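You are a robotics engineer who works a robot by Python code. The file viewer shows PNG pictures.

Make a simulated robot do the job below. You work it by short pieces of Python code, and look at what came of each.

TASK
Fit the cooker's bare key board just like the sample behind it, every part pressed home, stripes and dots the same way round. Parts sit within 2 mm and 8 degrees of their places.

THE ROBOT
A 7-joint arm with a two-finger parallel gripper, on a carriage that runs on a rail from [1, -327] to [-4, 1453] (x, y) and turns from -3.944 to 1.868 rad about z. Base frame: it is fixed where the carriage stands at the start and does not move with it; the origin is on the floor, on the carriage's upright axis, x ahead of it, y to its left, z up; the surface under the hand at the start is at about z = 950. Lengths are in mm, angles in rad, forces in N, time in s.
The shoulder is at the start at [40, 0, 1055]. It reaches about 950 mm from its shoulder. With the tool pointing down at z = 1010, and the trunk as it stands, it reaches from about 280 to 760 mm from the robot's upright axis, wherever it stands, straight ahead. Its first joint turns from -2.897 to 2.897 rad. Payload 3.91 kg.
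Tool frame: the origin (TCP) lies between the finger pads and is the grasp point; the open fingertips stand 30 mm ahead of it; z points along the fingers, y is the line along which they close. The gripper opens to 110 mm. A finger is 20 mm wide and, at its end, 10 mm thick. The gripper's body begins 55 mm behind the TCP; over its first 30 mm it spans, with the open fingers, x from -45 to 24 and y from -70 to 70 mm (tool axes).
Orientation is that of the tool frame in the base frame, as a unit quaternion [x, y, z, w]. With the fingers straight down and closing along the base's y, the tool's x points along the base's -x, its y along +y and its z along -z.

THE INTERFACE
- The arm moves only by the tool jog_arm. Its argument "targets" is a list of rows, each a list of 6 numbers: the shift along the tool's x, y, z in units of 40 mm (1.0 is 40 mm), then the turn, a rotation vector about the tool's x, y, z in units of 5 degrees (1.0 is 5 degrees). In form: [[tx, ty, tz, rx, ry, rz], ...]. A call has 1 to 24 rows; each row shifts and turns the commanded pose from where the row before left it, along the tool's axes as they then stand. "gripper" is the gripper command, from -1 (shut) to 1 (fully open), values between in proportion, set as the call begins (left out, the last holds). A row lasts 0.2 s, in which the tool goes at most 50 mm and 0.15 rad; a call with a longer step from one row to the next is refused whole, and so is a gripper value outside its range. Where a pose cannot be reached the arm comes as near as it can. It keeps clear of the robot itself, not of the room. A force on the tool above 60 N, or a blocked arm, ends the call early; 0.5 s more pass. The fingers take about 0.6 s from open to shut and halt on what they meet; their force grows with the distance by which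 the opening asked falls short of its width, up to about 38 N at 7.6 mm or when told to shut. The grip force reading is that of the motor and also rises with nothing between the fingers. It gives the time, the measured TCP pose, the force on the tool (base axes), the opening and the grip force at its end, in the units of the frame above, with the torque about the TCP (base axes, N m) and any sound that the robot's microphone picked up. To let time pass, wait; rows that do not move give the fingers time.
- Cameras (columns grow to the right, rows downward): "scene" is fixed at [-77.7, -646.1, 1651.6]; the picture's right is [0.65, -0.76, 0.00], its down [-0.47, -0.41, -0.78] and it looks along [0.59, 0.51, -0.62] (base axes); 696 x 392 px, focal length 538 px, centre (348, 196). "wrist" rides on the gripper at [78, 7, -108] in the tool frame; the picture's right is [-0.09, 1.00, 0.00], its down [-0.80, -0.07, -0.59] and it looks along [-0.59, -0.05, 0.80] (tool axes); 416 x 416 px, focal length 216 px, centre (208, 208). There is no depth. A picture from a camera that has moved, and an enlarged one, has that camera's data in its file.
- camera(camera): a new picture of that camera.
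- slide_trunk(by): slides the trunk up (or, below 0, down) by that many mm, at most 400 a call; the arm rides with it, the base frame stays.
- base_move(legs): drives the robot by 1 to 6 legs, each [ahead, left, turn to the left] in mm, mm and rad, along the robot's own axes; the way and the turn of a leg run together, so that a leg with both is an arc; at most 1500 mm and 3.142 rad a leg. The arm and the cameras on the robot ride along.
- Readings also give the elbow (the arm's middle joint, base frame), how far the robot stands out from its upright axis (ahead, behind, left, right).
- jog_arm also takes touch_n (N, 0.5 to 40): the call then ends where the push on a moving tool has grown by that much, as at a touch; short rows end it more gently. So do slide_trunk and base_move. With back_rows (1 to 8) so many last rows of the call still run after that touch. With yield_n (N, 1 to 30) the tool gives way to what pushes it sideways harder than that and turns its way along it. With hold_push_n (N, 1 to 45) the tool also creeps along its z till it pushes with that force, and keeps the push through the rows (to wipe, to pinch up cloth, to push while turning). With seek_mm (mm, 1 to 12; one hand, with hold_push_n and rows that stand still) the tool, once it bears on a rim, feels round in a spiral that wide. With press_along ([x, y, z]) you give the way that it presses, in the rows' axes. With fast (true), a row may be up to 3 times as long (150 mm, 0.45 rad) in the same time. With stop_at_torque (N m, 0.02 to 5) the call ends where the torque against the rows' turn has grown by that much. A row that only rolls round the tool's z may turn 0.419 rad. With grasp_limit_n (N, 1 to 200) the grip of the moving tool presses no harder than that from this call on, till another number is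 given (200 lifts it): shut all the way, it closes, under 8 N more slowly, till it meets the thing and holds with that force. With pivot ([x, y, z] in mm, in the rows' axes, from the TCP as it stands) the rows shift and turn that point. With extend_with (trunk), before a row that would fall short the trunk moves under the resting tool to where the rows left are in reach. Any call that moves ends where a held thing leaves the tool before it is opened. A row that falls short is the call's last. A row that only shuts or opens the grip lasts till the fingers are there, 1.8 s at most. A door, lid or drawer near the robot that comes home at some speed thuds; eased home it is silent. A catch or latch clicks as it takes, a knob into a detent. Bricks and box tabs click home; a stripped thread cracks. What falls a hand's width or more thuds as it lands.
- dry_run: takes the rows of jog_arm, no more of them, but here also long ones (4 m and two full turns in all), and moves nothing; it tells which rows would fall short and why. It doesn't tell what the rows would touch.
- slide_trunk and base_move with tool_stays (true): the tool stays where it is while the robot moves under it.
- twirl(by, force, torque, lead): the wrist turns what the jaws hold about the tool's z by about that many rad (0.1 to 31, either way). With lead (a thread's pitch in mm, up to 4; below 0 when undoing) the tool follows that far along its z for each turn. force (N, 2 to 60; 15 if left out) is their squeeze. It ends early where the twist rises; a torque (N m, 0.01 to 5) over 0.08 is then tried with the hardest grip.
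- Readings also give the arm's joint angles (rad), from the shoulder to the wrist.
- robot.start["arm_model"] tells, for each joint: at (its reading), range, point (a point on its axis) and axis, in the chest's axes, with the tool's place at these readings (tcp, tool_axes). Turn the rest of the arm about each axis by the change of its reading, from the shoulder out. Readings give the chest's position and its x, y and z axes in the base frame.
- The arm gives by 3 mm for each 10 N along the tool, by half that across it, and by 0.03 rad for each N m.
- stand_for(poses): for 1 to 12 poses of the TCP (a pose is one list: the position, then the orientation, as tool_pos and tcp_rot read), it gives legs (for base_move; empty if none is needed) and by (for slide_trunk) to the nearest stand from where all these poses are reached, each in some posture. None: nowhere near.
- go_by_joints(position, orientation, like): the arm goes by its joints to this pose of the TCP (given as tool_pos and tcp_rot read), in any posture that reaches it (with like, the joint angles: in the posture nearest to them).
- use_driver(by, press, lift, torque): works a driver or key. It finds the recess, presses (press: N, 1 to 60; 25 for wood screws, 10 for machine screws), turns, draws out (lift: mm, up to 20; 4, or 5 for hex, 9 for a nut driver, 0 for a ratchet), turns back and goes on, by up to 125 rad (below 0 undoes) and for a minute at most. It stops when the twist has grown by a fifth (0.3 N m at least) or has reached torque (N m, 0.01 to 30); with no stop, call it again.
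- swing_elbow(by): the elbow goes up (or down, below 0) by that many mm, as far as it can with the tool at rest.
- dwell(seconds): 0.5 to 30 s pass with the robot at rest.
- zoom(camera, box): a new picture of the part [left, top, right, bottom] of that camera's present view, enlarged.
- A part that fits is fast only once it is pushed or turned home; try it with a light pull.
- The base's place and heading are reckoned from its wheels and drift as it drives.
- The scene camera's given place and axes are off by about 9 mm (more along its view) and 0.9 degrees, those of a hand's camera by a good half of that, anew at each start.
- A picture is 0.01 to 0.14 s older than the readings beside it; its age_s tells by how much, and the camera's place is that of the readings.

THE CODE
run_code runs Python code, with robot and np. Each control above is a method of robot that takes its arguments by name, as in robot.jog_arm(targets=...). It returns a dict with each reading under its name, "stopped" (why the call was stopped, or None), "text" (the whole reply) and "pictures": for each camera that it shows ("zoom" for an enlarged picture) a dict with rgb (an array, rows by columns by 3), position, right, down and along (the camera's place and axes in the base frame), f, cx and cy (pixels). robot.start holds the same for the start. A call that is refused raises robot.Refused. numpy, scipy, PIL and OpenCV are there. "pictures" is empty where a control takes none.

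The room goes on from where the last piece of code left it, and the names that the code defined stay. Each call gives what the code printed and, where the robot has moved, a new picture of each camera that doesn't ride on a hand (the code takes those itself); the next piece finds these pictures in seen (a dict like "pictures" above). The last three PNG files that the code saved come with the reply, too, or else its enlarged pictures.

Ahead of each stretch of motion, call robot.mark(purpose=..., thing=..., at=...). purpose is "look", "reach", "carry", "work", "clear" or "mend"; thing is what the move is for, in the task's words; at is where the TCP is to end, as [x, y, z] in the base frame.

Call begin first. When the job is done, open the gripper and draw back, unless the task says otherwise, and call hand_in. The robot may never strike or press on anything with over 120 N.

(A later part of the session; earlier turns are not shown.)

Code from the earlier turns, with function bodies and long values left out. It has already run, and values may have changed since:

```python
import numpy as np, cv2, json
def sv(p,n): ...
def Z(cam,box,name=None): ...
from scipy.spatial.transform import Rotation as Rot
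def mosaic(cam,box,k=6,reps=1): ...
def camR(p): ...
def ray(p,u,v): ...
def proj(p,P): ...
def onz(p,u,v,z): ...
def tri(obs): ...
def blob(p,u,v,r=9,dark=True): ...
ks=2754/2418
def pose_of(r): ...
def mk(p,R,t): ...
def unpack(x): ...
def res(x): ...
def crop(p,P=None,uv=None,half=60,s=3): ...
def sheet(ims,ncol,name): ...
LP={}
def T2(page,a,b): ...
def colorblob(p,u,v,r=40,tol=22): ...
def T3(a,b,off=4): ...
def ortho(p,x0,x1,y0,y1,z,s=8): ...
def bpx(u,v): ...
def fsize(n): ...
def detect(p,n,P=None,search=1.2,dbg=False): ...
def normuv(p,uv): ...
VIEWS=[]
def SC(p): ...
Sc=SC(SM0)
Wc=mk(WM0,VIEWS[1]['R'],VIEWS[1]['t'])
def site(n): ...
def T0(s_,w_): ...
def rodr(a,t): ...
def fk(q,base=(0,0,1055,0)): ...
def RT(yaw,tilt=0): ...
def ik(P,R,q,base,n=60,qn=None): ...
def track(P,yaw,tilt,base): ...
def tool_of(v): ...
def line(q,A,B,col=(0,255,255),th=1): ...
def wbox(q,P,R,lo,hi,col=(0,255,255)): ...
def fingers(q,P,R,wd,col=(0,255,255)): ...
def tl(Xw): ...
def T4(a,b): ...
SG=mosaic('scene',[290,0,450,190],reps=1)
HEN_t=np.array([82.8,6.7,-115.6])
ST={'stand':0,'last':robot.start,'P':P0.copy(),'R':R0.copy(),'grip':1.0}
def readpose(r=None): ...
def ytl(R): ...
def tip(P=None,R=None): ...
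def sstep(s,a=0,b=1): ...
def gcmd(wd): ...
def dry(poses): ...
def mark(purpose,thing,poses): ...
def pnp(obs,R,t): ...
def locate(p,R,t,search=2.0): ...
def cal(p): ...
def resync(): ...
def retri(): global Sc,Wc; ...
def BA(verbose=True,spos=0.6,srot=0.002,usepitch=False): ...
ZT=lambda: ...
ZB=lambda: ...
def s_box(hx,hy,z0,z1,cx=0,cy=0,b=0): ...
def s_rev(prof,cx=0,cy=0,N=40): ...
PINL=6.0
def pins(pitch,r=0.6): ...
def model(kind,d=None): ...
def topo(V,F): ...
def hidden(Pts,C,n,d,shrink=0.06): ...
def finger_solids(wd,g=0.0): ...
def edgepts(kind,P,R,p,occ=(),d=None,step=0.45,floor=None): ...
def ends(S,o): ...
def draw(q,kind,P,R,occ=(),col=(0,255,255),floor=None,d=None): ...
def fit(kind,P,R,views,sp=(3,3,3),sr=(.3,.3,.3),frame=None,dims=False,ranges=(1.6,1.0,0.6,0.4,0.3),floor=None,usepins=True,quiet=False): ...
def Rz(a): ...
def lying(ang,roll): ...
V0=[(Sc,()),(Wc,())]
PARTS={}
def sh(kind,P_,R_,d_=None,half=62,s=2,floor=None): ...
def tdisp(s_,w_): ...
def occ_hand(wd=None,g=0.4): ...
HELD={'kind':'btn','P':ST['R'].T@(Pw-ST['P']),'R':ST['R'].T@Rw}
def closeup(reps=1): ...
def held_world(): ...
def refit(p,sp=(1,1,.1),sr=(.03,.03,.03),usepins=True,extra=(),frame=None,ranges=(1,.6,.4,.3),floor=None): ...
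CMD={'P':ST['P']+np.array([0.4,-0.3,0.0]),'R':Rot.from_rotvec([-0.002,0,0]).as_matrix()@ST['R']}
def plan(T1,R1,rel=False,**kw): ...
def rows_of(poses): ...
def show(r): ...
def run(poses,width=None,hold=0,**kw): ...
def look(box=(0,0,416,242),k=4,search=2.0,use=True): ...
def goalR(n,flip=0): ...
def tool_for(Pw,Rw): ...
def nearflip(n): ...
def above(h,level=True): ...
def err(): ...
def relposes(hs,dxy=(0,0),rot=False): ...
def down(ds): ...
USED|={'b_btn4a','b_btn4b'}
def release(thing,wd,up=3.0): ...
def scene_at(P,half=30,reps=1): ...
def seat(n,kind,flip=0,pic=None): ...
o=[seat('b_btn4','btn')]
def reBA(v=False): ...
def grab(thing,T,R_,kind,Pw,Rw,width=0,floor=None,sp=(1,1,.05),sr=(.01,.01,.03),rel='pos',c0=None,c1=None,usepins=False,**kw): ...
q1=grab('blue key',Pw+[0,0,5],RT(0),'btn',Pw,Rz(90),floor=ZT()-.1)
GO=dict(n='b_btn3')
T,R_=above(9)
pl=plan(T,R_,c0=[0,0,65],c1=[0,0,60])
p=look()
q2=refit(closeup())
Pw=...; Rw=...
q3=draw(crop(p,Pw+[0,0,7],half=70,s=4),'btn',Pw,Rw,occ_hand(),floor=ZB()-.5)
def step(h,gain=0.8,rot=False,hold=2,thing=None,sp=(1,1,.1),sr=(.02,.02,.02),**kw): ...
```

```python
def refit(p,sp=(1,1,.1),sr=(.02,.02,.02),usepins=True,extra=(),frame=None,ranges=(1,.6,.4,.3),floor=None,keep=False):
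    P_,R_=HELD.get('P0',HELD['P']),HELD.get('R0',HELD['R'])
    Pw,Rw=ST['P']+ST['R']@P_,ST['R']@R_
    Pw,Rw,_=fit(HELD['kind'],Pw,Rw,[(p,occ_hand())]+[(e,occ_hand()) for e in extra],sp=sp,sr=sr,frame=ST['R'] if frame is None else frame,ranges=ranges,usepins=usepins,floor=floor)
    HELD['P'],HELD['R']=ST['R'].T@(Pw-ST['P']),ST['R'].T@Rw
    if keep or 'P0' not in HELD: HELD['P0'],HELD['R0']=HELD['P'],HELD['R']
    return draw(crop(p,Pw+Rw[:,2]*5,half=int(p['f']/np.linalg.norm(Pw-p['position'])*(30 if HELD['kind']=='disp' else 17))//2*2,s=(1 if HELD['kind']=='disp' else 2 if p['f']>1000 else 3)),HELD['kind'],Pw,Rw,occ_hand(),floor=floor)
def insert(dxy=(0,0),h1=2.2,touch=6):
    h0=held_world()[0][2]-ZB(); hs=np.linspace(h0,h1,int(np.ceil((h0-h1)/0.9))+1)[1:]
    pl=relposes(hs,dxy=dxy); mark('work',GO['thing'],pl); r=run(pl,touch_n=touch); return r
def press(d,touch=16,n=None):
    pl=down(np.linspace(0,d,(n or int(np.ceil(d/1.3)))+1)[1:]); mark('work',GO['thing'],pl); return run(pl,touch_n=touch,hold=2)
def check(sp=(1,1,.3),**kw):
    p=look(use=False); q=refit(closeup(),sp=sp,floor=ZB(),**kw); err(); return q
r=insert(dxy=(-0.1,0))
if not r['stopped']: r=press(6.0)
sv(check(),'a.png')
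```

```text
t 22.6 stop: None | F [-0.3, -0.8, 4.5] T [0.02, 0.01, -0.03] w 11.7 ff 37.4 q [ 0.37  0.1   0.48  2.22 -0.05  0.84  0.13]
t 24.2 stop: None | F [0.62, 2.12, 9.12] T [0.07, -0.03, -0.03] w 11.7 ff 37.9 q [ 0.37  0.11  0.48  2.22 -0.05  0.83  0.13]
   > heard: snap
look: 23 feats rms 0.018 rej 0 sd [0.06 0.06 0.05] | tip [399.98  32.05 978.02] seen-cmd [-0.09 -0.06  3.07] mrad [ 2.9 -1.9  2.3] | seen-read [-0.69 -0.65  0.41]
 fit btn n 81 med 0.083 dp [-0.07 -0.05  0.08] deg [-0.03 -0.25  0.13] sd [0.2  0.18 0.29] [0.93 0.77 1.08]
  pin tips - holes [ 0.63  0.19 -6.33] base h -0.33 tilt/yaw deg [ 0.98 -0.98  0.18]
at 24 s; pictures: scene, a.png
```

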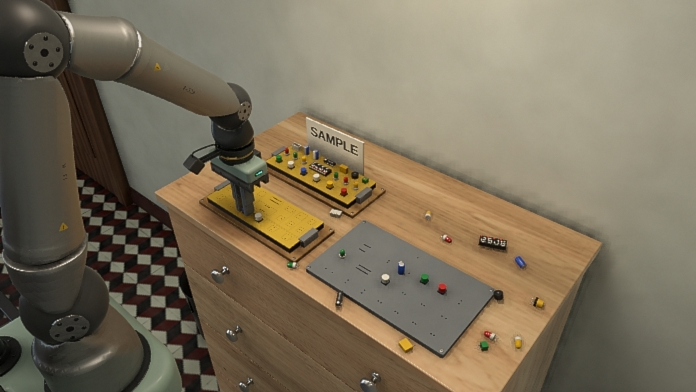

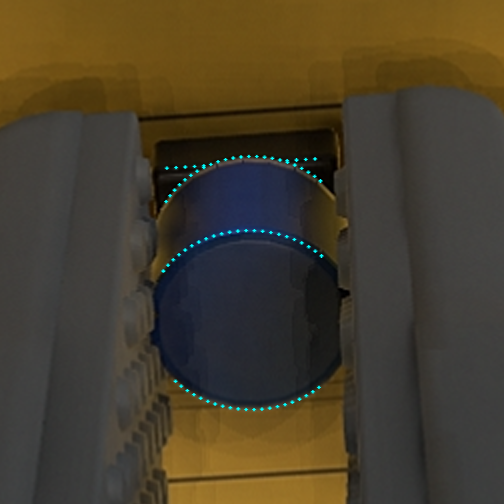

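```python
USED|={'b_btn3a','b_btn3b'}
Pt,Rt=tool_of(VIEWS[1]); SGc=SC(SG)
d=Rt.T@ray(SGc,207,497); c=Rt.T@(SGc['position']-Pt); print('housing',c+d*(7.5-c[1])/d[1])
d=Rt.T@ray(SGc,688,455); print('bump',[c+d*(xx-c[0])/d[0] for xx in(-45,)])
def edge_pt(p,uv,z): return onz(p,*uv,z)
print('tray',[onz(Sc,u*ks,v*ks,ZT()) for u,v in((1000,957),(1400,1214),(1700,1160),(1500,785),(1000,728))])
zb=tdisp((786,806),(1543,260))[2]; print('base z',zb,ZB())
print('base',[onz(Sc,u*ks,v*ks,zb-.5) for u,v in((786,820),(999,662),(284,506),(1093,582),(1268,448),(595,318))])
print('board',[onz(Sc,u*ks,v*ks,ZB()) for u,v in((763,756),(942,621),(327,482),(507,373),(1067,521),(1218,408),(638,298))])
print('clamp',[onz(Sc,u*ks,v*ks,ZB()+2) for u,v in((808,705),(889,646),(912,660),(832,720),(363,438),(380,447),(461,401),(1107,483),(1129,494),(1196,444))])
print('sign',tdisp((848,68),(2174,1174)),onz(Sc,1155*ks,197*ks,tdisp((848,68),(2174,1174))[2]))
print('table',onz(Sc,1630*ks,1505*ks,949.2),onz(Sc,2408*ks,727*ks,949.2),onz(Sc,1850*ks,1510*ks,949.2))
o=[]
P_,R_,d_=fit('ic',np.r_[site('b_icS')[:2]+[LP['sbtn4'][0]-site('b_btn4')[0],0],ZB()],Rz(0),V0 if False else [(Sc,()),(Wc,())],sp=(2,2,2),sr=(.01,.01,.01),ranges=(1.6,1.2,1.0,0.6,0.4,0.3),usepins=False); print(P_,site('b_icS')); o+=sh('ic',P_,R_,s=3)
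P_,R_,d_=fit('disp',np.r_[site('b_dispS')[:2]+[LP['sbtn4'][0]-site('b_btn4')[0],0],ZB()],Rz(0),[(Sc,()),(Wc,())],sp=(2,2,2),sr=(.01,.01,.01),ranges=(1.6,1.2,1.0,0.6,0.4,0.3),usepins=False); print(P_,site('b_dispS')); o+=sh('disp',P_,R_,half=93,s=2)
sheet(o,4,'a.png')
```

```text
housing [  84.03    7.5  -123.5 ]
bump [array([-45.  , -14.09, -90.05])]
tray [array([ 376.11, -223.07,  959.05]), array([ 376.25, -381.98,  959.05]), array([ 450.51, -439.99,  959.05]), array([ 546.45, -303.94,  959.05]), array([ 457.19, -151.16,  959.05])]
base z 959.8559558406939 973.0255593835466
base [array([ 375.65, -125.11,  959.36]), array([ 482.91, -127.87,  959.36]), array([372.06, 149.5 , 959.36]), array([ 539.25, -125.37,  959.36]), array([ 646.99, -126.2 ,  959.36]), array([536.68, 150.8 , 959.36])]
board [array([ 383.59, -107.45,  973.03]), array([ 475.25, -107.4 ,  973.03]), array([383.12, 132.84, 973.03]), array([475.25, 133.62, 973.03]), array([ 548.11, -105.14,  973.03]), array([ 640.78, -105.34,  973.03]), array([546.07, 131.85, 973.03])]
clamp [array([ 410.52, -102.9 ,  975.03]), array([ 451.38, -103.5 ,  975.03]), array([ 451.15, -115.02,  975.03]), array([ 410.4 , -114.78,  975.03]), array([408.5 , 142.11, 975.03]), array([409.08, 132.24, 975.03]), array([449.23, 131.02, 975.03]), array([ 573.69, -103.61,  975.03]), array([ 573.85, -114.48,  975.03]), array([ 614.73, -114.79,  975.03])]
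sign [ 642.96   94.92 1054.19] [ 647.06  -67.31 1054.19]
table [ 343.7  -482.61  949.2 ] [ 786.64 -531.95  949.2 ] [ 380.97 -529.43  949.2 ]
 fit ic n 494 med 0.074 dp [ 0.63  1.58 -1.35] deg [0.3  0.26 0.44] sd [0.19 0.17 0.2 ] [0.24 0.37 0.25]
[628.24  15.17 971.67] [463.35  13.59 973.03]
 fit disp n 916 med 0.100 dp [ 1.54  2.03 -2.04] deg [-0.8  -1.57 -0.46] sd [0.12 0.13 0.14] [0.12 0.21 0.12]
[598.25  15.45 970.98] [432.44  13.42 973.03]
at 24 s; pictures: a.png
```

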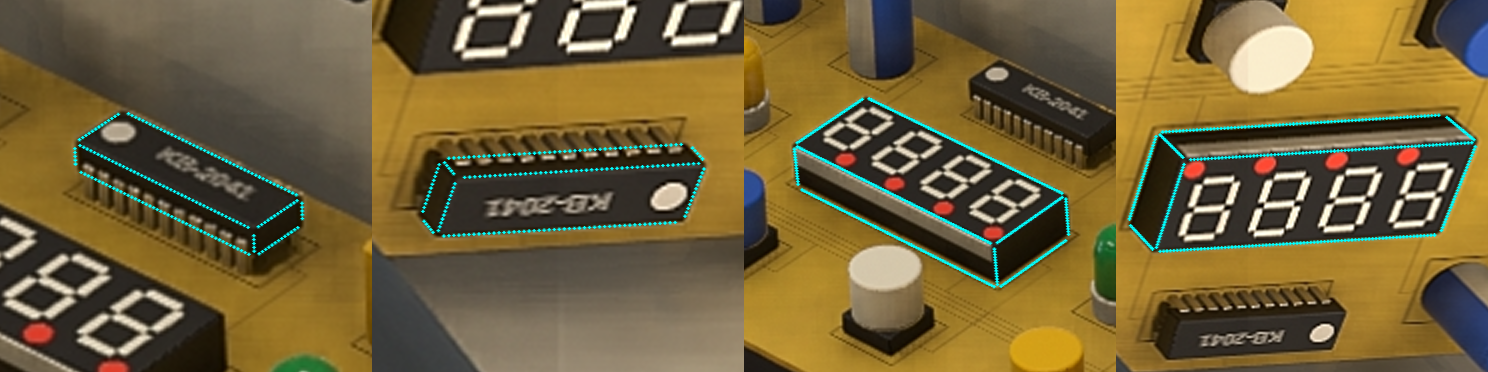

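```python
ZTAB=ZT()-9.7
def boxpts(lo,hi,s):
    g=[np.linspace(l,h,max(2,int(np.ceil((h-l)/s))+1)) for l,h in zip(lo,hi)]; G=np.stack(np.meshgrid(*g,indexing='ij'),-1).reshape(-1,3)
    on=((np.isclose(G,lo))|(np.isclose(G,hi))).any(1); return G[on]
def sph(c,r,n=150):
    i=np.arange(n)+.5; ph=np.arccos(1-2*i/n); th=np.pi*(1+5**.5)*i
    return np.array(c)+r*np.c_[np.cos(th)*np.sin(ph),np.sin(th)*np.sin(ph),np.cos(ph)]
_an=np.linspace(0,2*np.pi,24,endpoint=False)
HFIX={'body':np.r_[boxpts((-26,-70,-110),(26,70,-53),7),boxpts((-46,-30,-100),(-24,30,-55),6)],'cam':sph((86,7.5,-124),26),
 'wrist':np.r_[np.array([[43*np.cos(a),43*np.sin(a),z] for a in _an for z in np.linspace(-205,-105,8)]),sph((0,0,-205),58)]}
_tp=boxpts((-10,0,0),(10,10,30),2.0); _up=boxpts((-13,0,-52),(13,15,3),3.5)
def handpts(wd):
    f=lambda A:np.r_[A+[0,wd/2,0],(A+[0,wd/2,0])*[1,-1,1]]
    return {'tips':f(_tp),'fing':f(_up),**HFIX}
def B(lo,hi): return ((np.array(lo)+hi)/2,np.eye(3),(np.array(hi)-np.array(lo))/2)
def statics():
    zt,zb=ZT(),ZB(); dx,dy=(site('b_btn4')-SB4)[:2]; s=np.array([dx,dy,0])
    O={'table':B((341,-531,800),(788,265,zt-9.7)),'tray':B((376,-440,900),(546.5,-151,zt)),'base':B((372,-128,900),(484,153,zt+.5)),'board':B((383,-107.5,900),(475.5,134,zb)),
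    'clampR':B((409.5,-115.5,900),(452,-102.5,zb+2.2)),'clampL':B((408,128,900),(452,143,zb+2.2)),'sbase':B((536,-127,900),(650,153,zt+.5)),'sboard':B((547,-106,900),(641,134,zb)),'sclamp':B((573,-115.5,900),(616,-102.5,zb+2.2)),
    'sfront':B((557,-89,900),(573,118,zb+14)),'smid':B((587,-94,900),(609,121,zb+18)),'sbackR':B((616,-95,900),(636,30,zb+15)),'sbackL':B((619,45,900),(634,126,zb+21)),'sign':B((641,-69,900),(650,97,zb+82)),'wall':B((795,-2000,0),(1500,2000,3000))}
    return {k:(c+s,R,h) for k,(c,R,h) in O.items()}
SB4=site('b_btn4').copy()
BB={'btn':(6.4,6.4,13.9),'led':(5.5,5.5,17.7),'cap':(6.2,6.2,20.5),'buzz':(7.9,7.9,9.6),'trim':(5.3,5.3,10.2),'film':(3.8,9.4,14.7),'conn':(4.9,11,12),'ic':(4.7,14.7,8.5),'disp':(9.5,24.9,9.8)}
def partbox(kind,P,R,z0=0):
    hx,hy,H=BB[kind]; return (P+R@[0,0,(H+z0)/2],R,np.array([hx,hy,(H-z0)/2]))
def obstacles(skip=()):
    O=statics()
    for n,v in PARTS.items():
        if n not in skip: O[n]=partbox(v[0],v[1],v[2],z0=-5.5)
    return O
def sdist(Q,b):
    d=np.abs((Q-b[0])@b[1])-b[2]; return np.linalg.norm(np.maximum(d,0),axis=1)+np.minimum(d.max(1),0)
def clear(poses,wd,skip=(),held=False,top=5,sub=True,ret=False):
    O=obstacles(skip); H=handpts(wd); res={}
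    if held:
        hx,hy,Hh=BB[HELD['kind']]; H['part']=np.r_[boxpts((-hx,-hy,0),(hx,hy,Hh),3),boxpts((-hx*.5,-hy*.7,-6),(hx*.5,hy*.7,0),3)]@HELD['R'].T+HELD['P']
    ps=list(poses)
    if sub and len(ps)>1: ps=[x_ for a,b in zip(ps,ps[1:]) for x_ in(a,((a[0]+b[0])/2,Rot.from_rotvec(Rot.from_matrix(b[1]@a[1].T).as_rotvec()/2).as_matrix()@a[1]))]+ps[-1:]
    for i,(P,R) in enumerate(ps):
        for hn,hp in H.items():
            Q=hp@R.T+P; cq=Q.mean(0); rad=np.linalg.norm(Q-cq,axis=1).max()
            for on,b in O.items():
                if sdist(cq[None],b)[0]>rad+30: continue
                d=sdist(Q,b).min()
                if d<res.get((hn,on),(1e9,))[0]: res[(hn,on)]=(d,i/(2 if sub and len(poses)>1 else 1))
    l=sorted(res.items(),key=lambda kv:kv[1][0])[:top]
    if ret: return l
    print('  clear:',', '.join('%s-%s %.1f@%g'%(k[0],k[1],v[0],v[1]) for k,v in l),'of',len(poses))
def pose_at(T,R): return (np.asarray(T,float)-30*R[:,2],R)
def refit_all():
    global V0
    V0=[(Sc,()),(Wc,())]
    for n in PARTS:
        if n in DONE: continue
        k,P_,R_=PARTS[n][:3]; one=n in('buzz','btnY'); up=R_[2,2]>0.9
        if one: P_=P_+SHIFT
        P2,R2,_=fit(k,P_ if one else P_+SHIFT,R_,V0[:1] if one else V0,sp=(1,1,.1) if one else (1,1,1),sr=(.03,.03,.03),ranges=(1,.6,.4,.3),usepins=not up,floor=ZT()-.1 if n in INTRAY else None,quiet=True); PARTS[n]=[k,P2,R2]
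DONE={}; INTRAY={'btnW2','btnG','btnR','ledT','capT'}
PARTS.pop('scap2'); PARTS.pop('btnW1')
SHIFT=np.array([0.15,-0.1,0.4])
for n in('btnW2','btnG'): PARTS[n]=['btn',np.r_[LP[n][:2],ZT()]-SHIFT,Rz(90)]
PARTS['capT'][2]=Rz(-30)
refit_all()
def placed(name,kind,n,flip=0):
    DONE[name]=n; PARTS[name]=[kind,site(n),goalR(n,flip)]; USED.update({n+'a',n+'b'})
placed('btnW1','btn','b_btn4'); placed('btnB','btn','b_btn3')
for n,v in PARTS.items(): print(n,v[1],v[2][:,2],v[2][:,1])
k,P_,R_=PARTS['ic']; yw=np.degrees(np.arctan2(R_[1,1],R_[0,1]))+180
for off in(0,3,5,6): 
    T=P_+R_[:,1]*off; T[2]=ZTAB+8.0; print(off,yw,end=''); clear([pose_at(T,RT(yw))],15,skip=['ic'])
```

```text
conn [521.3  -95.44 954.18] [0.94 0.35 0.02] [-0.35  0.94 -0.01]
ledG [ 371.86 -133.35  954.83] [-0.49  0.87 -0.07] [-0.87 -0.47  0.17]
film [ 366.04 -387.19  953.68] [-0.95  0.31  0.  ] [-0.31 -0.95 -0.01]
ledY1 [ 633.43 -242.66  955.19] [ 0.91  0.39 -0.1 ] [-0.38  0.91  0.16]
ledR1 [ 605.33 -297.78  955.08] [-0.05 -1.   -0.08] [ 0.98 -0.03 -0.2 ]
capL [ 640.83 -433.31  954.44] [-0.56 -0.83  0.01] [-0.03  0.03  1.  ]
ledR2 [ 458.97 -483.    955.07] [ 0.01  1.   -0.08] [-1.    0.   -0.04]
trim [ 430.81 -475.56  955.68] [ 0.75 -0.66  0.01] [0.66 0.75 0.02]
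ledY2 [ 480.35 -512.73  954.66] [-0.87 -0.49 -0.04] [-0.25  0.37  0.89]
btnR [ 483.59 -370.66  959.19] [-0.01  0.02  1.  ] [-1.   -0.   -0.01]
capT [ 475.5  -290.93  959.2 ] [-0.01 -0.    1.  ] [0.5  0.86 0.  ]
ledT [ 438.85 -185.96  959.06] [-0. -0.  1.] [-0.03  1.    0.  ]
ic [ 361.22 -246.33  953.97] [-0.01 -0.04  1.  ] [-0.84 -0.54 -0.03]
disp [ 645.69 -379.03  954.95] [0.08 0.03 1.  ] [ 0.38 -0.93  0.  ]
buzz [ 536.5  -449.25  956.02] [0.06 0.29 0.96] [ 0.13  0.95 -0.29]
btnY [ 565.54 -500.29  956.52] [ 0.15 -0.99 -0.  ] [ 0.99  0.15 -0.04]
btnW2 [ 439.17 -283.95  959.35] [-0.02 -0.    1.  ] [-1.   -0.01 -0.02]
btnG [ 483.4  -334.67  959.22] [-0.01 -0.    1.  ] [-1.   -0.01 -0.01]
btnW1 [400.66  -5.75 973.03] [0. 0. 1.] [1.   0.01 0.  ]
btnB [400.42  32.15 973.03] [0. 0. 1.] [1.   0.01 0.  ]
0 32.58001211571187  clear: tips-tray -1.7@0, tips-table 8.0@0, fing-tray 25.3@0, fing-table 35.0@0, body-tray 81.3@0 of 1
3 32.58001211571187  clear: tips-tray -0.5@0, tips-table 8.0@0, fing-tray 25.3@0, fing-table 35.0@0, body-tray 81.3@0 of 1
5 32.58001211571187  clear: tips-tray 1.1@0, tips-table 8.0@0, fing-tray 25.3@0, fing-table 35.0@0, body-tray 81.3@0 of 1
6 32.58001211571187  clear: tips-tray 2.0@0, tips-table 8.0@0, fing-tray 25.3@0, fing-table 35.0@0, body-tray 81.3@0 of 1
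at 24 s; pictures: none, as the robot has not moved
```

```python
release('blue key',22)
k,P_,R_=PARTS['ic']; T=P_+R_[:,1]*5.5; T[2]=968
pl=plan(T,RT(32.6),c0=[0,0,55],c1=[0,0,70],rs=(.1,.9)); clear(pl[1:],22,skip=['btnB'])
mark('reach','chip',pl); r=run(pl[:3]+pl[3:],width=17.5,hold=2)
p=look(); reBA(); p=cal(p)
def fitpart(n,p,others=True,usepins=True,sp=(1.5,1.5,1),sr=(.08,.08,.08),floor=None,scene=False,ranges=(1.5,1,.6,.4,.3),half=None):
    k,P_,R_=PARTS[n][:3]; vs=[(p,occ_hand())]+([(Sc,()),(Wc,())] if others is True else [(Sc,())] if others=='s' else [])
    if scene: s_=scene_at(P_+R_[:,2]*6,reps=2); vs.append((s_,occ_hand()))
    P2,R2,_=fit(k,P_,R_,vs,sp=sp,sr=sr,ranges=ranges,usepins=usepins,floor=floor); PARTS[n]=[k,P2,R2]; print('  ',n,P2,'axis',R2[:,2],'pinline',R2[:,1])
    o=[draw(crop(p,P2+R2[:,2]*6,half=int(p['f']/np.linalg.norm(P2-p['position'])*(half or (32 if k=='disp' else 20)))//2*2,s=3 if k!='disp' else 2),k,P2,R2,occ_hand(),floor=floor)]
    if scene: o.append(draw(crop(s_,P2+R2[:,2]*6,half=70 if k!='disp' else 105,s=3 if k!='disp' else 2),k,P2,R2,occ_hand(),floor=floor))
    return o
o=fitpart('ic',p); o.append(crop(p,PARTS['ic'][1],half=150,s=2)); o.append(seat('b_btn3','btn')); sheet(o,3,'a.png')
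```

```text
t 25.1 stop: None | F [-0.1, -0.7, -0.6] T [0.01, -0.03, 0.01] w 22.6 ff 0.1 q [ 0.37  0.11  0.48  2.22 -0.06  0.83  0.14]
  clear: tips-ic 8.2@8, tips-tray 9.0@8, tips-table 18.7@8, tips-btnW1 19.7@0, fing-ic 32.8@8 of 9
t 27.6 stop: None | F [0.17, -0.15, -0.18] T [0.0, 0.02, 0.03] w 17.7 ff 0.1 q [ 0.87  0.21  0.23  2.12 -0.07  0.82 -1.17]
look: 10 feats rms 0.007 rej 0 sd [0.1  0.13 0.11] | tip [ 356.32 -248.69  966.65] seen-cmd [-0.26  0.6  -1.35] mrad [-1.1  1.8 -1.4] | seen-read [-0.02 -0.15 -0.35]
it 1 HE t [  82.95    7.63 -115.57] sd [0.76 0.76 0.99] rot mrad [10.16 -2.8  -8.47] sd [0.59 0.6  1.42] z [958.97 972.95] [1.04 1.04] scale 0.9983 []
 fit ic n 731 med 0.069 dp [-0.06 -0.13 -0.09] deg [-0.62 -0.29 -0.14] sd [0.06 0.07 0.1 ] [0.52 0.42 0.11]
   ic [ 361.16 -246.46  953.87] axis [-0.01 -0.03  1.  ] pinline [-0.84 -0.54 -0.03]
 fit btn n 259 med 0.138 dp [ 0.04 -0.01  0.51] deg [ 0.48 -0.26 -0.76] sd [0.11 0.13 0.16] [0.59 0.53 1.02]
at 28 s; pictures: scene, a.png
```

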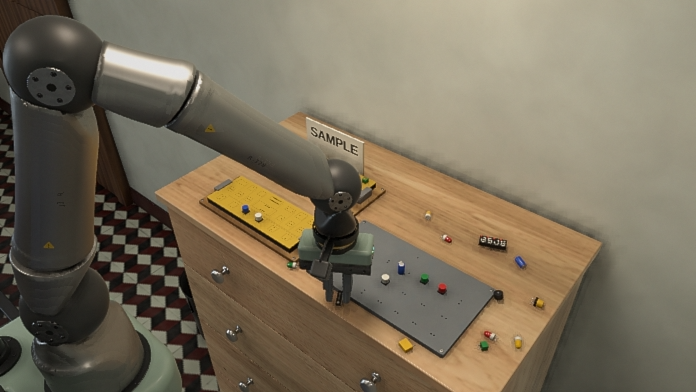

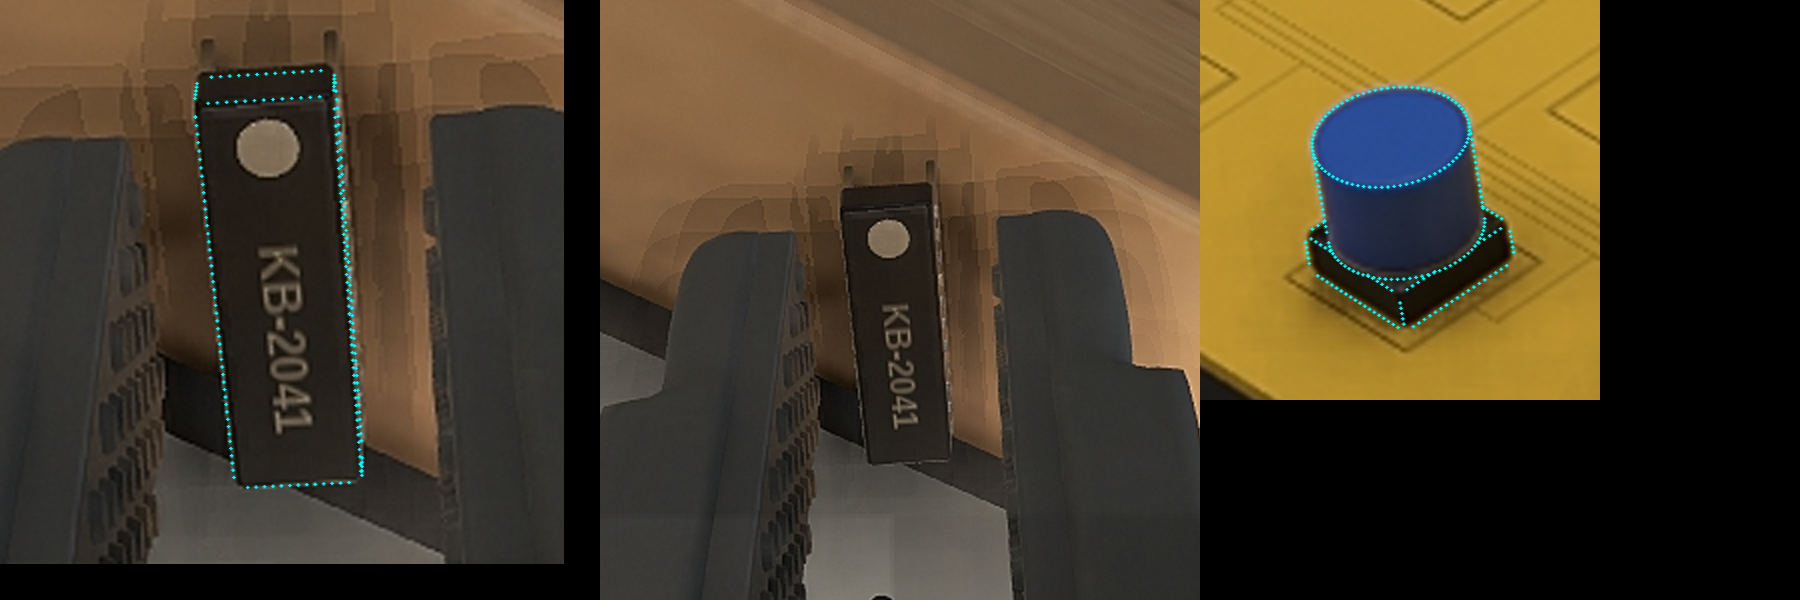

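```python
def grab(thing,T,R_,name,width=0,floor=None,sp=(1,1,.1),sr=(.03,.03,.03),rel='pos',c0=None,c1=None,usepins=False,pre=None,frame=None,**kw):
    kind,Pw,Rw=PARTS[name][:3]
    pl=plan(T,R_,vmax=12,rel=rel,c0=c0,c1=c1); clear(pl,pre or ST['last']['gripper_width'],skip=[name],top=3); mark('reach',thing,pl); r=run(pl,hold=1,width=pre)
    if r['stopped']: return None
    r=run([],width=width,hold=3,**kw)
    p=look(); HELD.clear(); HELD.update(name=name,kind=kind,P=ST['R'].T@(Pw-ST['P']),R=ST['R'].T@Rw); GO['thing']=thing
    q=refit(closeup(),sp=sp,sr=sr,frame=np.eye(3) if frame is None else frame,usepins=usepins,floor=floor,ranges=(1.5,1,.6,.4,.3),keep=True); print(' held at',HELD['P'],'axis',HELD['R'][:,2],'pinline',HELD['R'][:,1]); return q
k,P_,R_=PARTS['ic']; T=P_+R_[:,1]*5.5; T[2]=958.0
q1=grab('chip',T,RT(32.6),'ic',pre=14.5,sr=(.02,.02,.03))
sv(q1,'a.png')
GO.update(n='b_icS',flip=0); print(goalR('b_icS')[:,1]); T,R_=above(9); print(T,ytl(R_))
pl=plan(T,R_,c0=[0,0,70],c1=[0,0,55],rs=(.12,.9)); clear(pl[1:],9,skip=['ic'],held=True); dry(pl)
```

```text
clear: tips-tray 1.9@1, tips-table 9.8@1, fing-tray 27.1@1 of 2
t 28.4 stop: None | F [0.2, -0.7, 0.3] T [0.0, 0.02, -0.03] w 14.3 ff 0.0 q [ 0.87  0.22  0.22  2.13 -0.07  0.8  -1.17]
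t 29.4 stop: None | F [0.0, -0.03, -0.18] T [0.01, 0.01, 0.0] w 8.5 ff 38.3 q [ 0.87  0.22  0.22  2.13 -0.07  0.8  -1.17]
look: 10 feats rms 0.009 rej 0 sd [0.09 0.12 0.11] | tip [ 357.14 -249.27  957.94] seen-cmd [ 0.41  0.62 -1.14] mrad [-0.9  2.1 -1.5] | seen-read [-0.1  -0.74  1.04]
 fit ic n 44 med 0.036 dp [-0.24 -0.07  0.  ] deg [ 0.26 -0.73  0.56] sd [0.18 0.28 0.1 ] [1.   0.77 1.29]
 held at [-4.67  0.28 34.06] axis [ 0.04 -0.02 -1.  ] pinline [ 1.   -0.01  0.04]
[-0.  1.  0.]
[463.57  18.08 986.2 ] (np.float64(-90.26867102747887), np.float64(2.3888867443134942), np.float64(-1.007317833017001))
  clear: part-board 3.0@17, tips-board 12.6@17, part-base 16.5@17, part-tray 25.0@0, tips-base 26.1@17 of 18
19 rows; every row is in reach
at 29 s; pictures: scene, a.png
```

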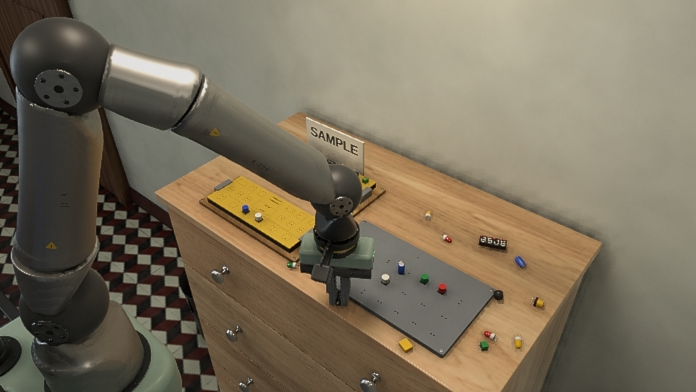

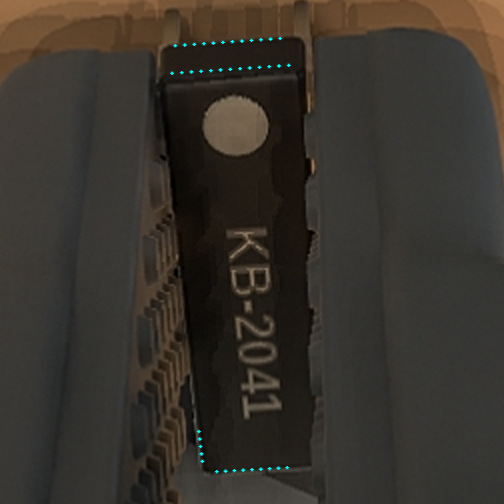

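```python
def flatten(axis,y=0.1):
    R=HELD['R']; v=R[:,axis]; tgt=np.array([0,np.sign(v[1]),0.]); w_=np.cross(v,tgt); R=Rot.from_rotvec(w_/max(np.linalg.norm(w_),1e-9)*np.arcsin(np.linalg.norm(w_))).as_matrix()@R
    HELD['R']=HELD['R0']=R; P=HELD['P'].copy(); P[1]=y; HELD['P']=HELD['P0']=P
flatten(0)
T,R_=above(9.5); pl=plan(T,R_,c0=[0,0,70],c1=[0,0,55],rs=(.12,.9)); mark('carry','chip',pl); r=run(pl,hold=2)
p=look(); reBA(); 
def scene_held():
    Pw,Rw=held_world(); return scene_at(Pw+Rw[:,2]*3,reps=2)
def show_held(s_,half=70,s=4):
    Pw,Rw=held_world(); return draw(crop(s_,Pw+Rw[:,2]*2,half=half,s=s),HELD['kind'],Pw,Rw,occ_hand())
s_=scene_held(); pc=closeup()
q=refit(pc,extra=[s_],sp=(1,.3,.5),sr=(.004,.03,.004)); err(); sheet([q,show_held(s_),crop(pc,held_world()[0]+[0,12,0],half=70,s=4)],3,'a.png')
```

```text
t 33.8 stop: None | F [0.31, 0.01, -0.63] T [0.0, 0.03, -0.05] w 8.5 ff 38.2 q [ 0.23  0.23  0.29  2.03 -0.03  0.89  1.63]
look: 19 feats rms 0.021 rej 1 sd [0.09 0.05 0.04] | tip [463.49  18.1  986.12] seen-cmd [-0.14  0.02 -0.58] mrad [-2.8 -1.2  2.6] | seen-read [ 0.26 -0.07  0.49]
it 2 HE t [  83.13    7.79 -115.57] sd [0.42 0.43 0.99] rot mrad [10.23 -2.55 -8.47] sd [0.54 0.55 1.36] z [958.84 972.82] [1.04 1.03] scale 0.9982 []
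 fit ic n 139 med 0.058 dp [ 0.09 -0.23 -0.05] deg [-0.   -0.19  0.04] sd [0.14 0.11 0.12] [0.23 0.64 0.21]
  pin tips - holes [-0.49 -0.15  2.98] base h 8.98 tilt/yaw deg [-0.37 -0.07  0.11]
at 34 s; pictures: scene, a.png
```

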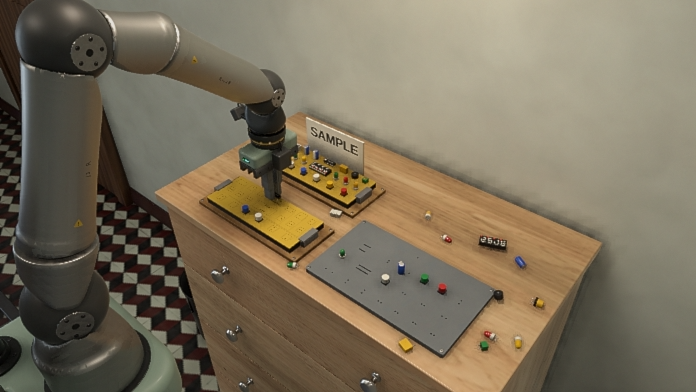

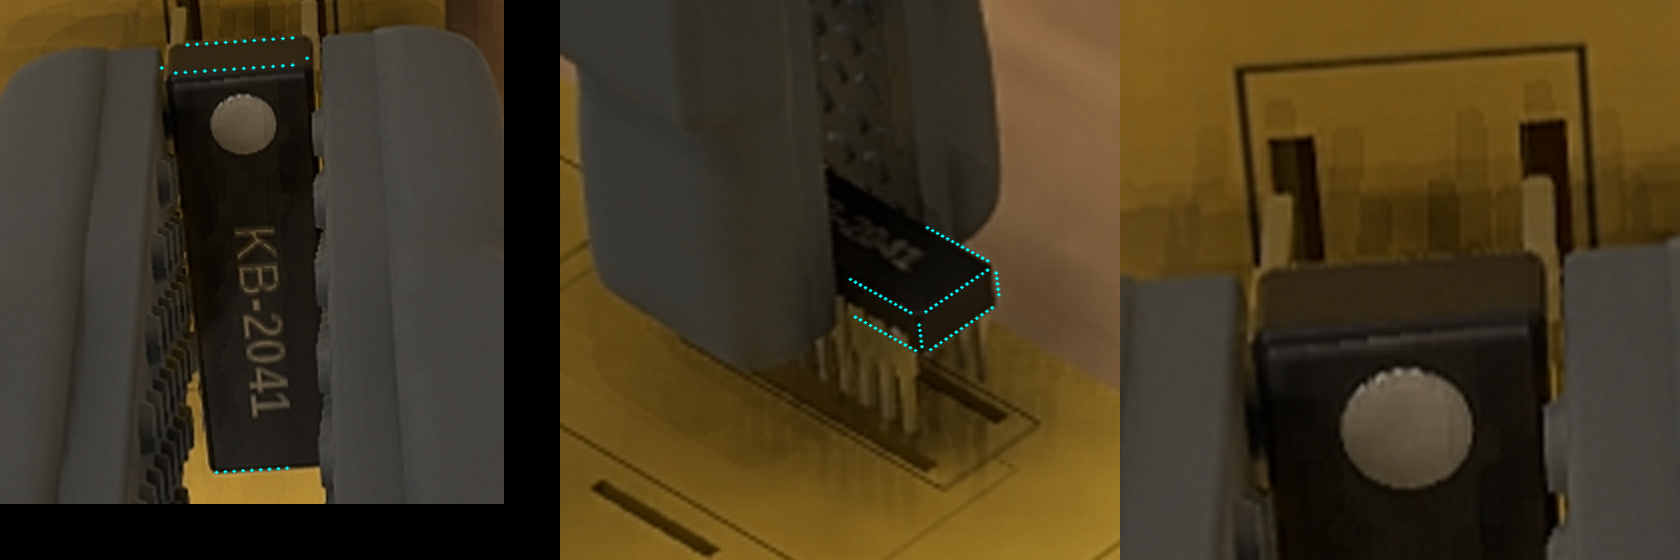

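```python
HELD['P0'],HELD['R0']=HELD['P'],HELD['R']
pl=relposes([5.4],dxy=(-0.2,0)); mark('carry','chip',pl); r=run(pl,hold=2)
p=look(); s_=scene_held(); pc=closeup()
q=refit(pc,extra=[s_],sp=(1,.3,.3),sr=(.004,.02,.004)); err(); sheet([show_held(s_),crop(pc,held_world()[0]+[0,12,0],half=70,s=4)],3,'a.png')
```

```text
t 34.5 stop: None | F [0.06, 0.4, -0.04] T [0.0, 0.02, 0.03] w 8.5 ff 38.0 q [ 0.23  0.23  0.29  2.04 -0.04  0.88  1.63]
look: 20 feats rms 0.015 rej 1 sd [0.09 0.05 0.04] | tip [463.29  18.   982.33] seen-cmd [-0.27 -0.21 -0.54] mrad [-2.1 -1.2  2.2] | seen-read [-0.24 -0.56  0.71]
 fit ic n 129 med 0.060 dp [-0.07  0.23  0.02] deg [ 0.03  0.57 -0.01] sd [0.12 0.11 0.12] [0.23 0.59 0.22]
  pin tips - holes [-0.13 -0.23 -0.7 ] base h 5.30 tilt/yaw deg [ 0.21 -0.05  0.13]
at 35 s; pictures: scene, a.png
```

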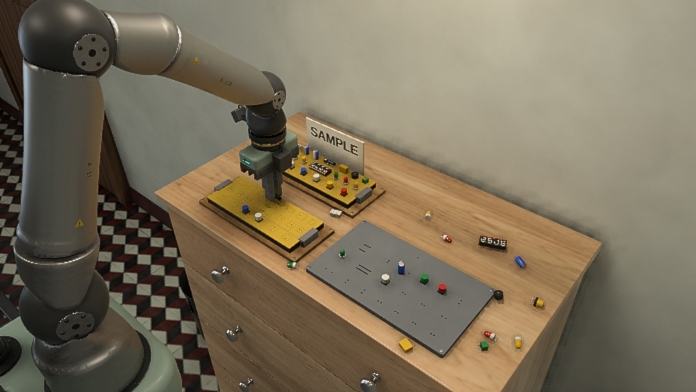

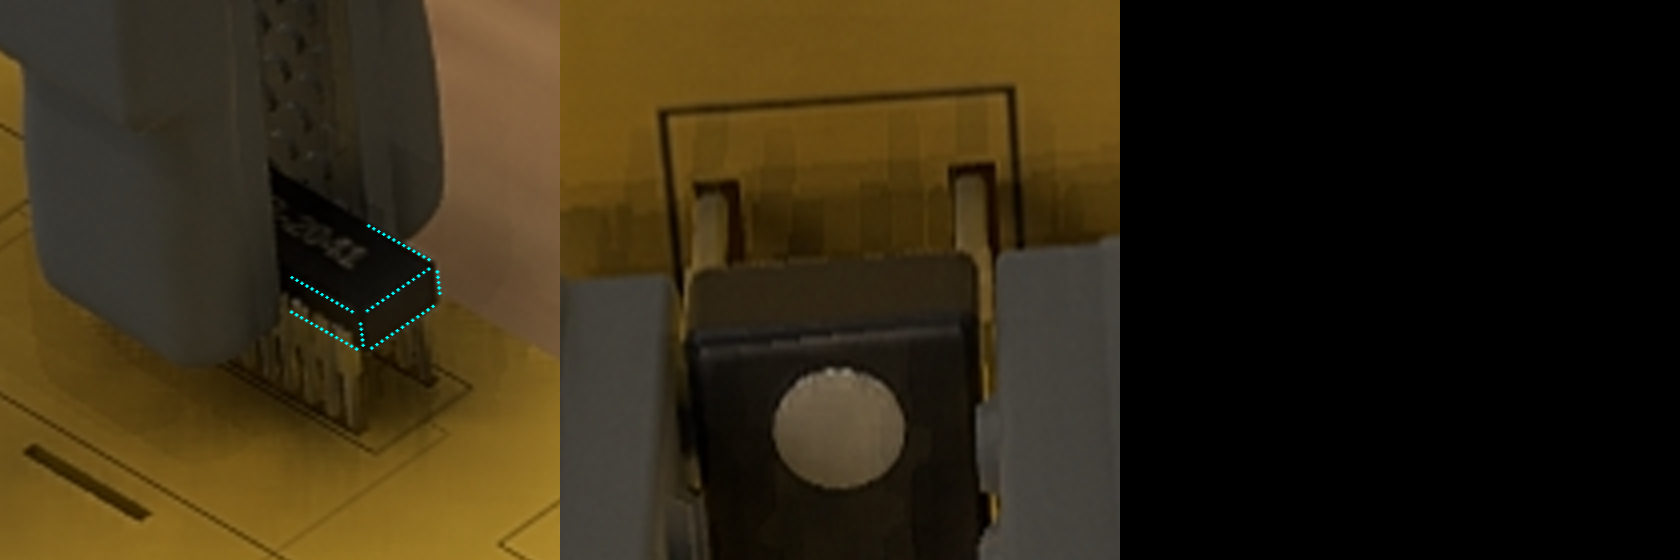

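```python
r=insert(h1=0.5,touch=10)
p=look(use=False); s_=scene_held(); pc=closeup()
q=refit(pc,extra=[s_],sp=(1,.3,.6),sr=(.004,.04,.004)); err(); sheet([show_held(s_),crop(pc,held_world()[0]+[0,12,0],half=70,s=4)],2,'a.png')
```

```text
t 36.1 stop: None | F [-1.1, -1.3, 4.4] T [0.0, 0.04, -0.01] w 8.5 ff 37.9 q [ 0.23  0.24  0.29  2.04 -0.04  0.87  1.64]
look: 19 feats rms 0.030 rej 1 sd [0.1  0.05 0.04] | tip [463.29  17.99 979.81] seen-cmd [-0.34 -0.41  1.85] mrad [-2.  -1.3  1.7] | seen-read [-1.05  0.24  0.79]
 fit ic n 135 med 0.050 dp [ 0.01  0.32 -0.1 ] deg [ 0.04  1.04 -0.03] sd [0.13 0.1  0.13] [0.23 0.64 0.22]
  pin tips - holes [-0.03 -0.12 -3.09] base h 2.91 tilt/yaw deg [ 0.65 -0.06  0.14]
at 36 s; pictures: scene, a.png
```

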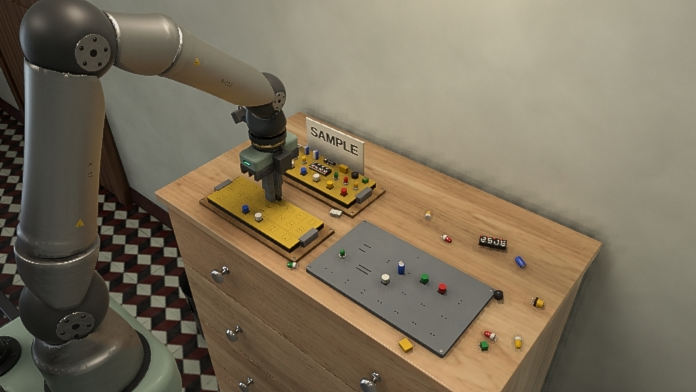

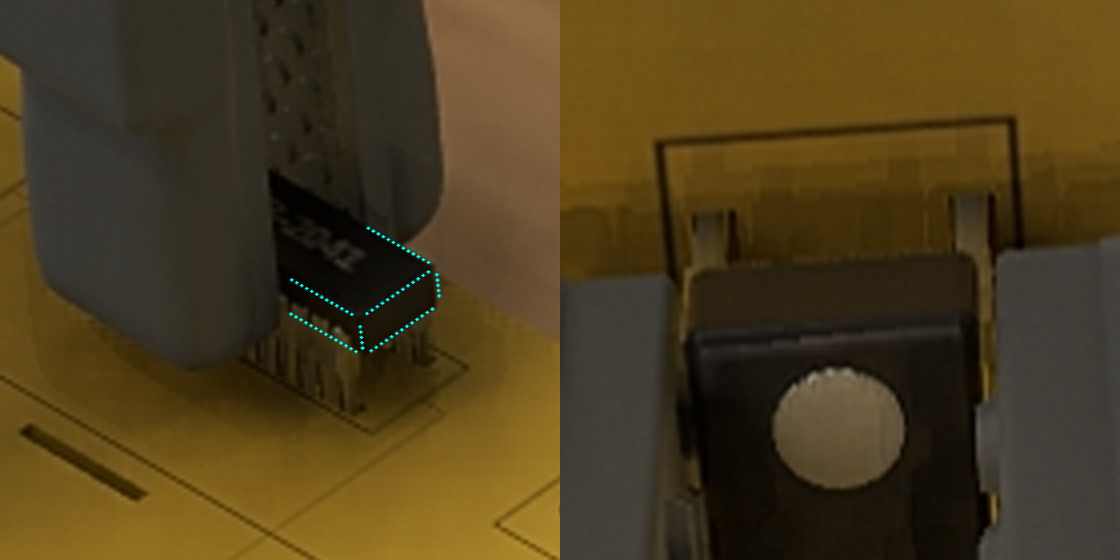

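```python
r=press(6.0,touch=16)
p=look(use=False); s_=scene_held(); pc=closeup()
q=refit(pc,extra=[s_],sp=(1,.3,.6),sr=(.004,.04,.004)); err(); sheet([show_held(s_),crop(pc,held_world()[0]+[0,12,0],half=70,s=4)],2,'a.png')
```

```text
t 37.7 stop: None | F [-0.9, 0.14, 10.83] T [-0.08, 0.02, 0.01] w 8.5 ff 38.2 q [ 0.23  0.25  0.28  2.04 -0.04  0.86  1.64]
   > heard: snap
look: 18 feats rms 0.020 rej 0 sd [0.14 0.08 0.06] | tip [463.3   17.97 976.15] seen-cmd [-0.27 -0.36  3.82] mrad [-4.1 -1.1  0.9] | seen-read [-0.45 -1.11 -0.27]
 fit ic n 135 med 0.048 dp [-0.22  0.2   0.3 ] deg [ 0.01 -0.47 -0.03] sd [0.15 0.12 0.12] [0.23 0.67 0.22]
  pin tips - holes [-0.14 -0.54 -7.15] base h -1.16 tilt/yaw deg [-0.99 -0.1   0.11]
at 38 s; pictures: scene, a.png
```

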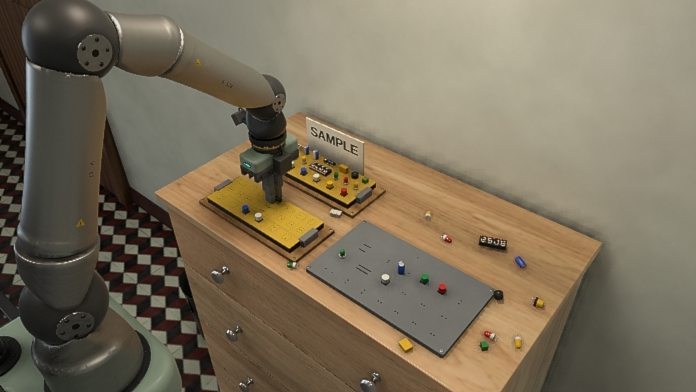

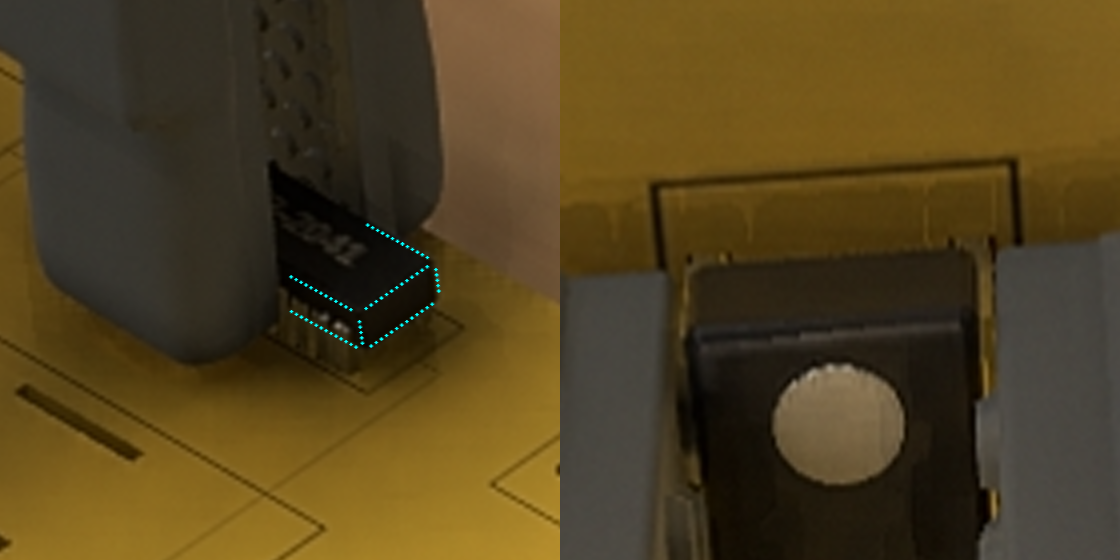

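```python
hs=mosaic('scene',[215,85,315,205],k=4)
placed('ic','ic','b_icS'); PARTS['ic'][1]=PARTS['ic'][1]-[0,0,0.9]
release('chip',20,up=3.2)
k,P_,R_=PARTS['capT']; T=np.r_[P_[:2],ZT()+26]
pl=plan(T,RT(-120),c0=[0,0,55],c1=[0,0,55],rs=(.1,.9)); clear(pl[1:],22,skip=['ic'])
mark('reach','capacitor',pl); r=run(pl,width=21,hold=2)
p=look(); reBA(); p=cal(p)
o=fitpart('capT',p,usepins=False,sr=(.02,.02,.001),floor=ZT()-.1)
P_=PARTS['capT'][1]; o.append(ortho(p,P_[0]-10,P_[0]+10,P_[1]-10,P_[1]+10,P_[2]+20.5,24)); o.append(hs); sheet(o,3,'a.png')
```

```text
t 38.4 stop: None | F [-0.4, 0.1, -0.4] T [0.01, 0.02, 0.01] w 20.6 ff 0.1 q [ 0.23  0.25  0.28  2.04 -0.04  0.86  1.63]
  clear: tips-capT 7.0@8, tips-btnW2 13.4@8, tips-btnG 21.6@8, tips-tray 26.0@8, tips-board 31.8@0 of 9
t 41.0 stop: None | F [0.08, -0.43, -0.23] T [-0.02, -0.05, 0.0] w 20.6 ff 0.0 q [ 0.64  0.46  0.06  1.69 -0.03  1.    1.53]
look: 13 feats rms 0.014 rej 1 sd [0.07 0.05 0.05] | tip [ 475.45 -290.92  982.48] seen-cmd [-0.05  0.01 -2.36] mrad [2.5 1.3 1.8] | seen-read [-0.51  0.41  0.58]
it 2 HE t [  83.03    7.67 -115.59] sd [0.29 0.3  0.99] rot mrad [10.33 -2.4  -8.78] sd [0.51 0.51 1.24] z [958.7  972.68] [1.03 1.03] scale 0.9986 []
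 fit cap n 480 med 0.063 dp [-0.13 -0.24 -0.41] deg [-0.22  0.43  0.  ] sd [0.05 0.04 0.07] [0.21 0.25 0.06]
   capT [ 475.38 -291.17  958.78] axis [0. 0. 1.] pinline [ 0.5   0.86 -0.  ]
at 41 s; pictures: scene, a.png
```

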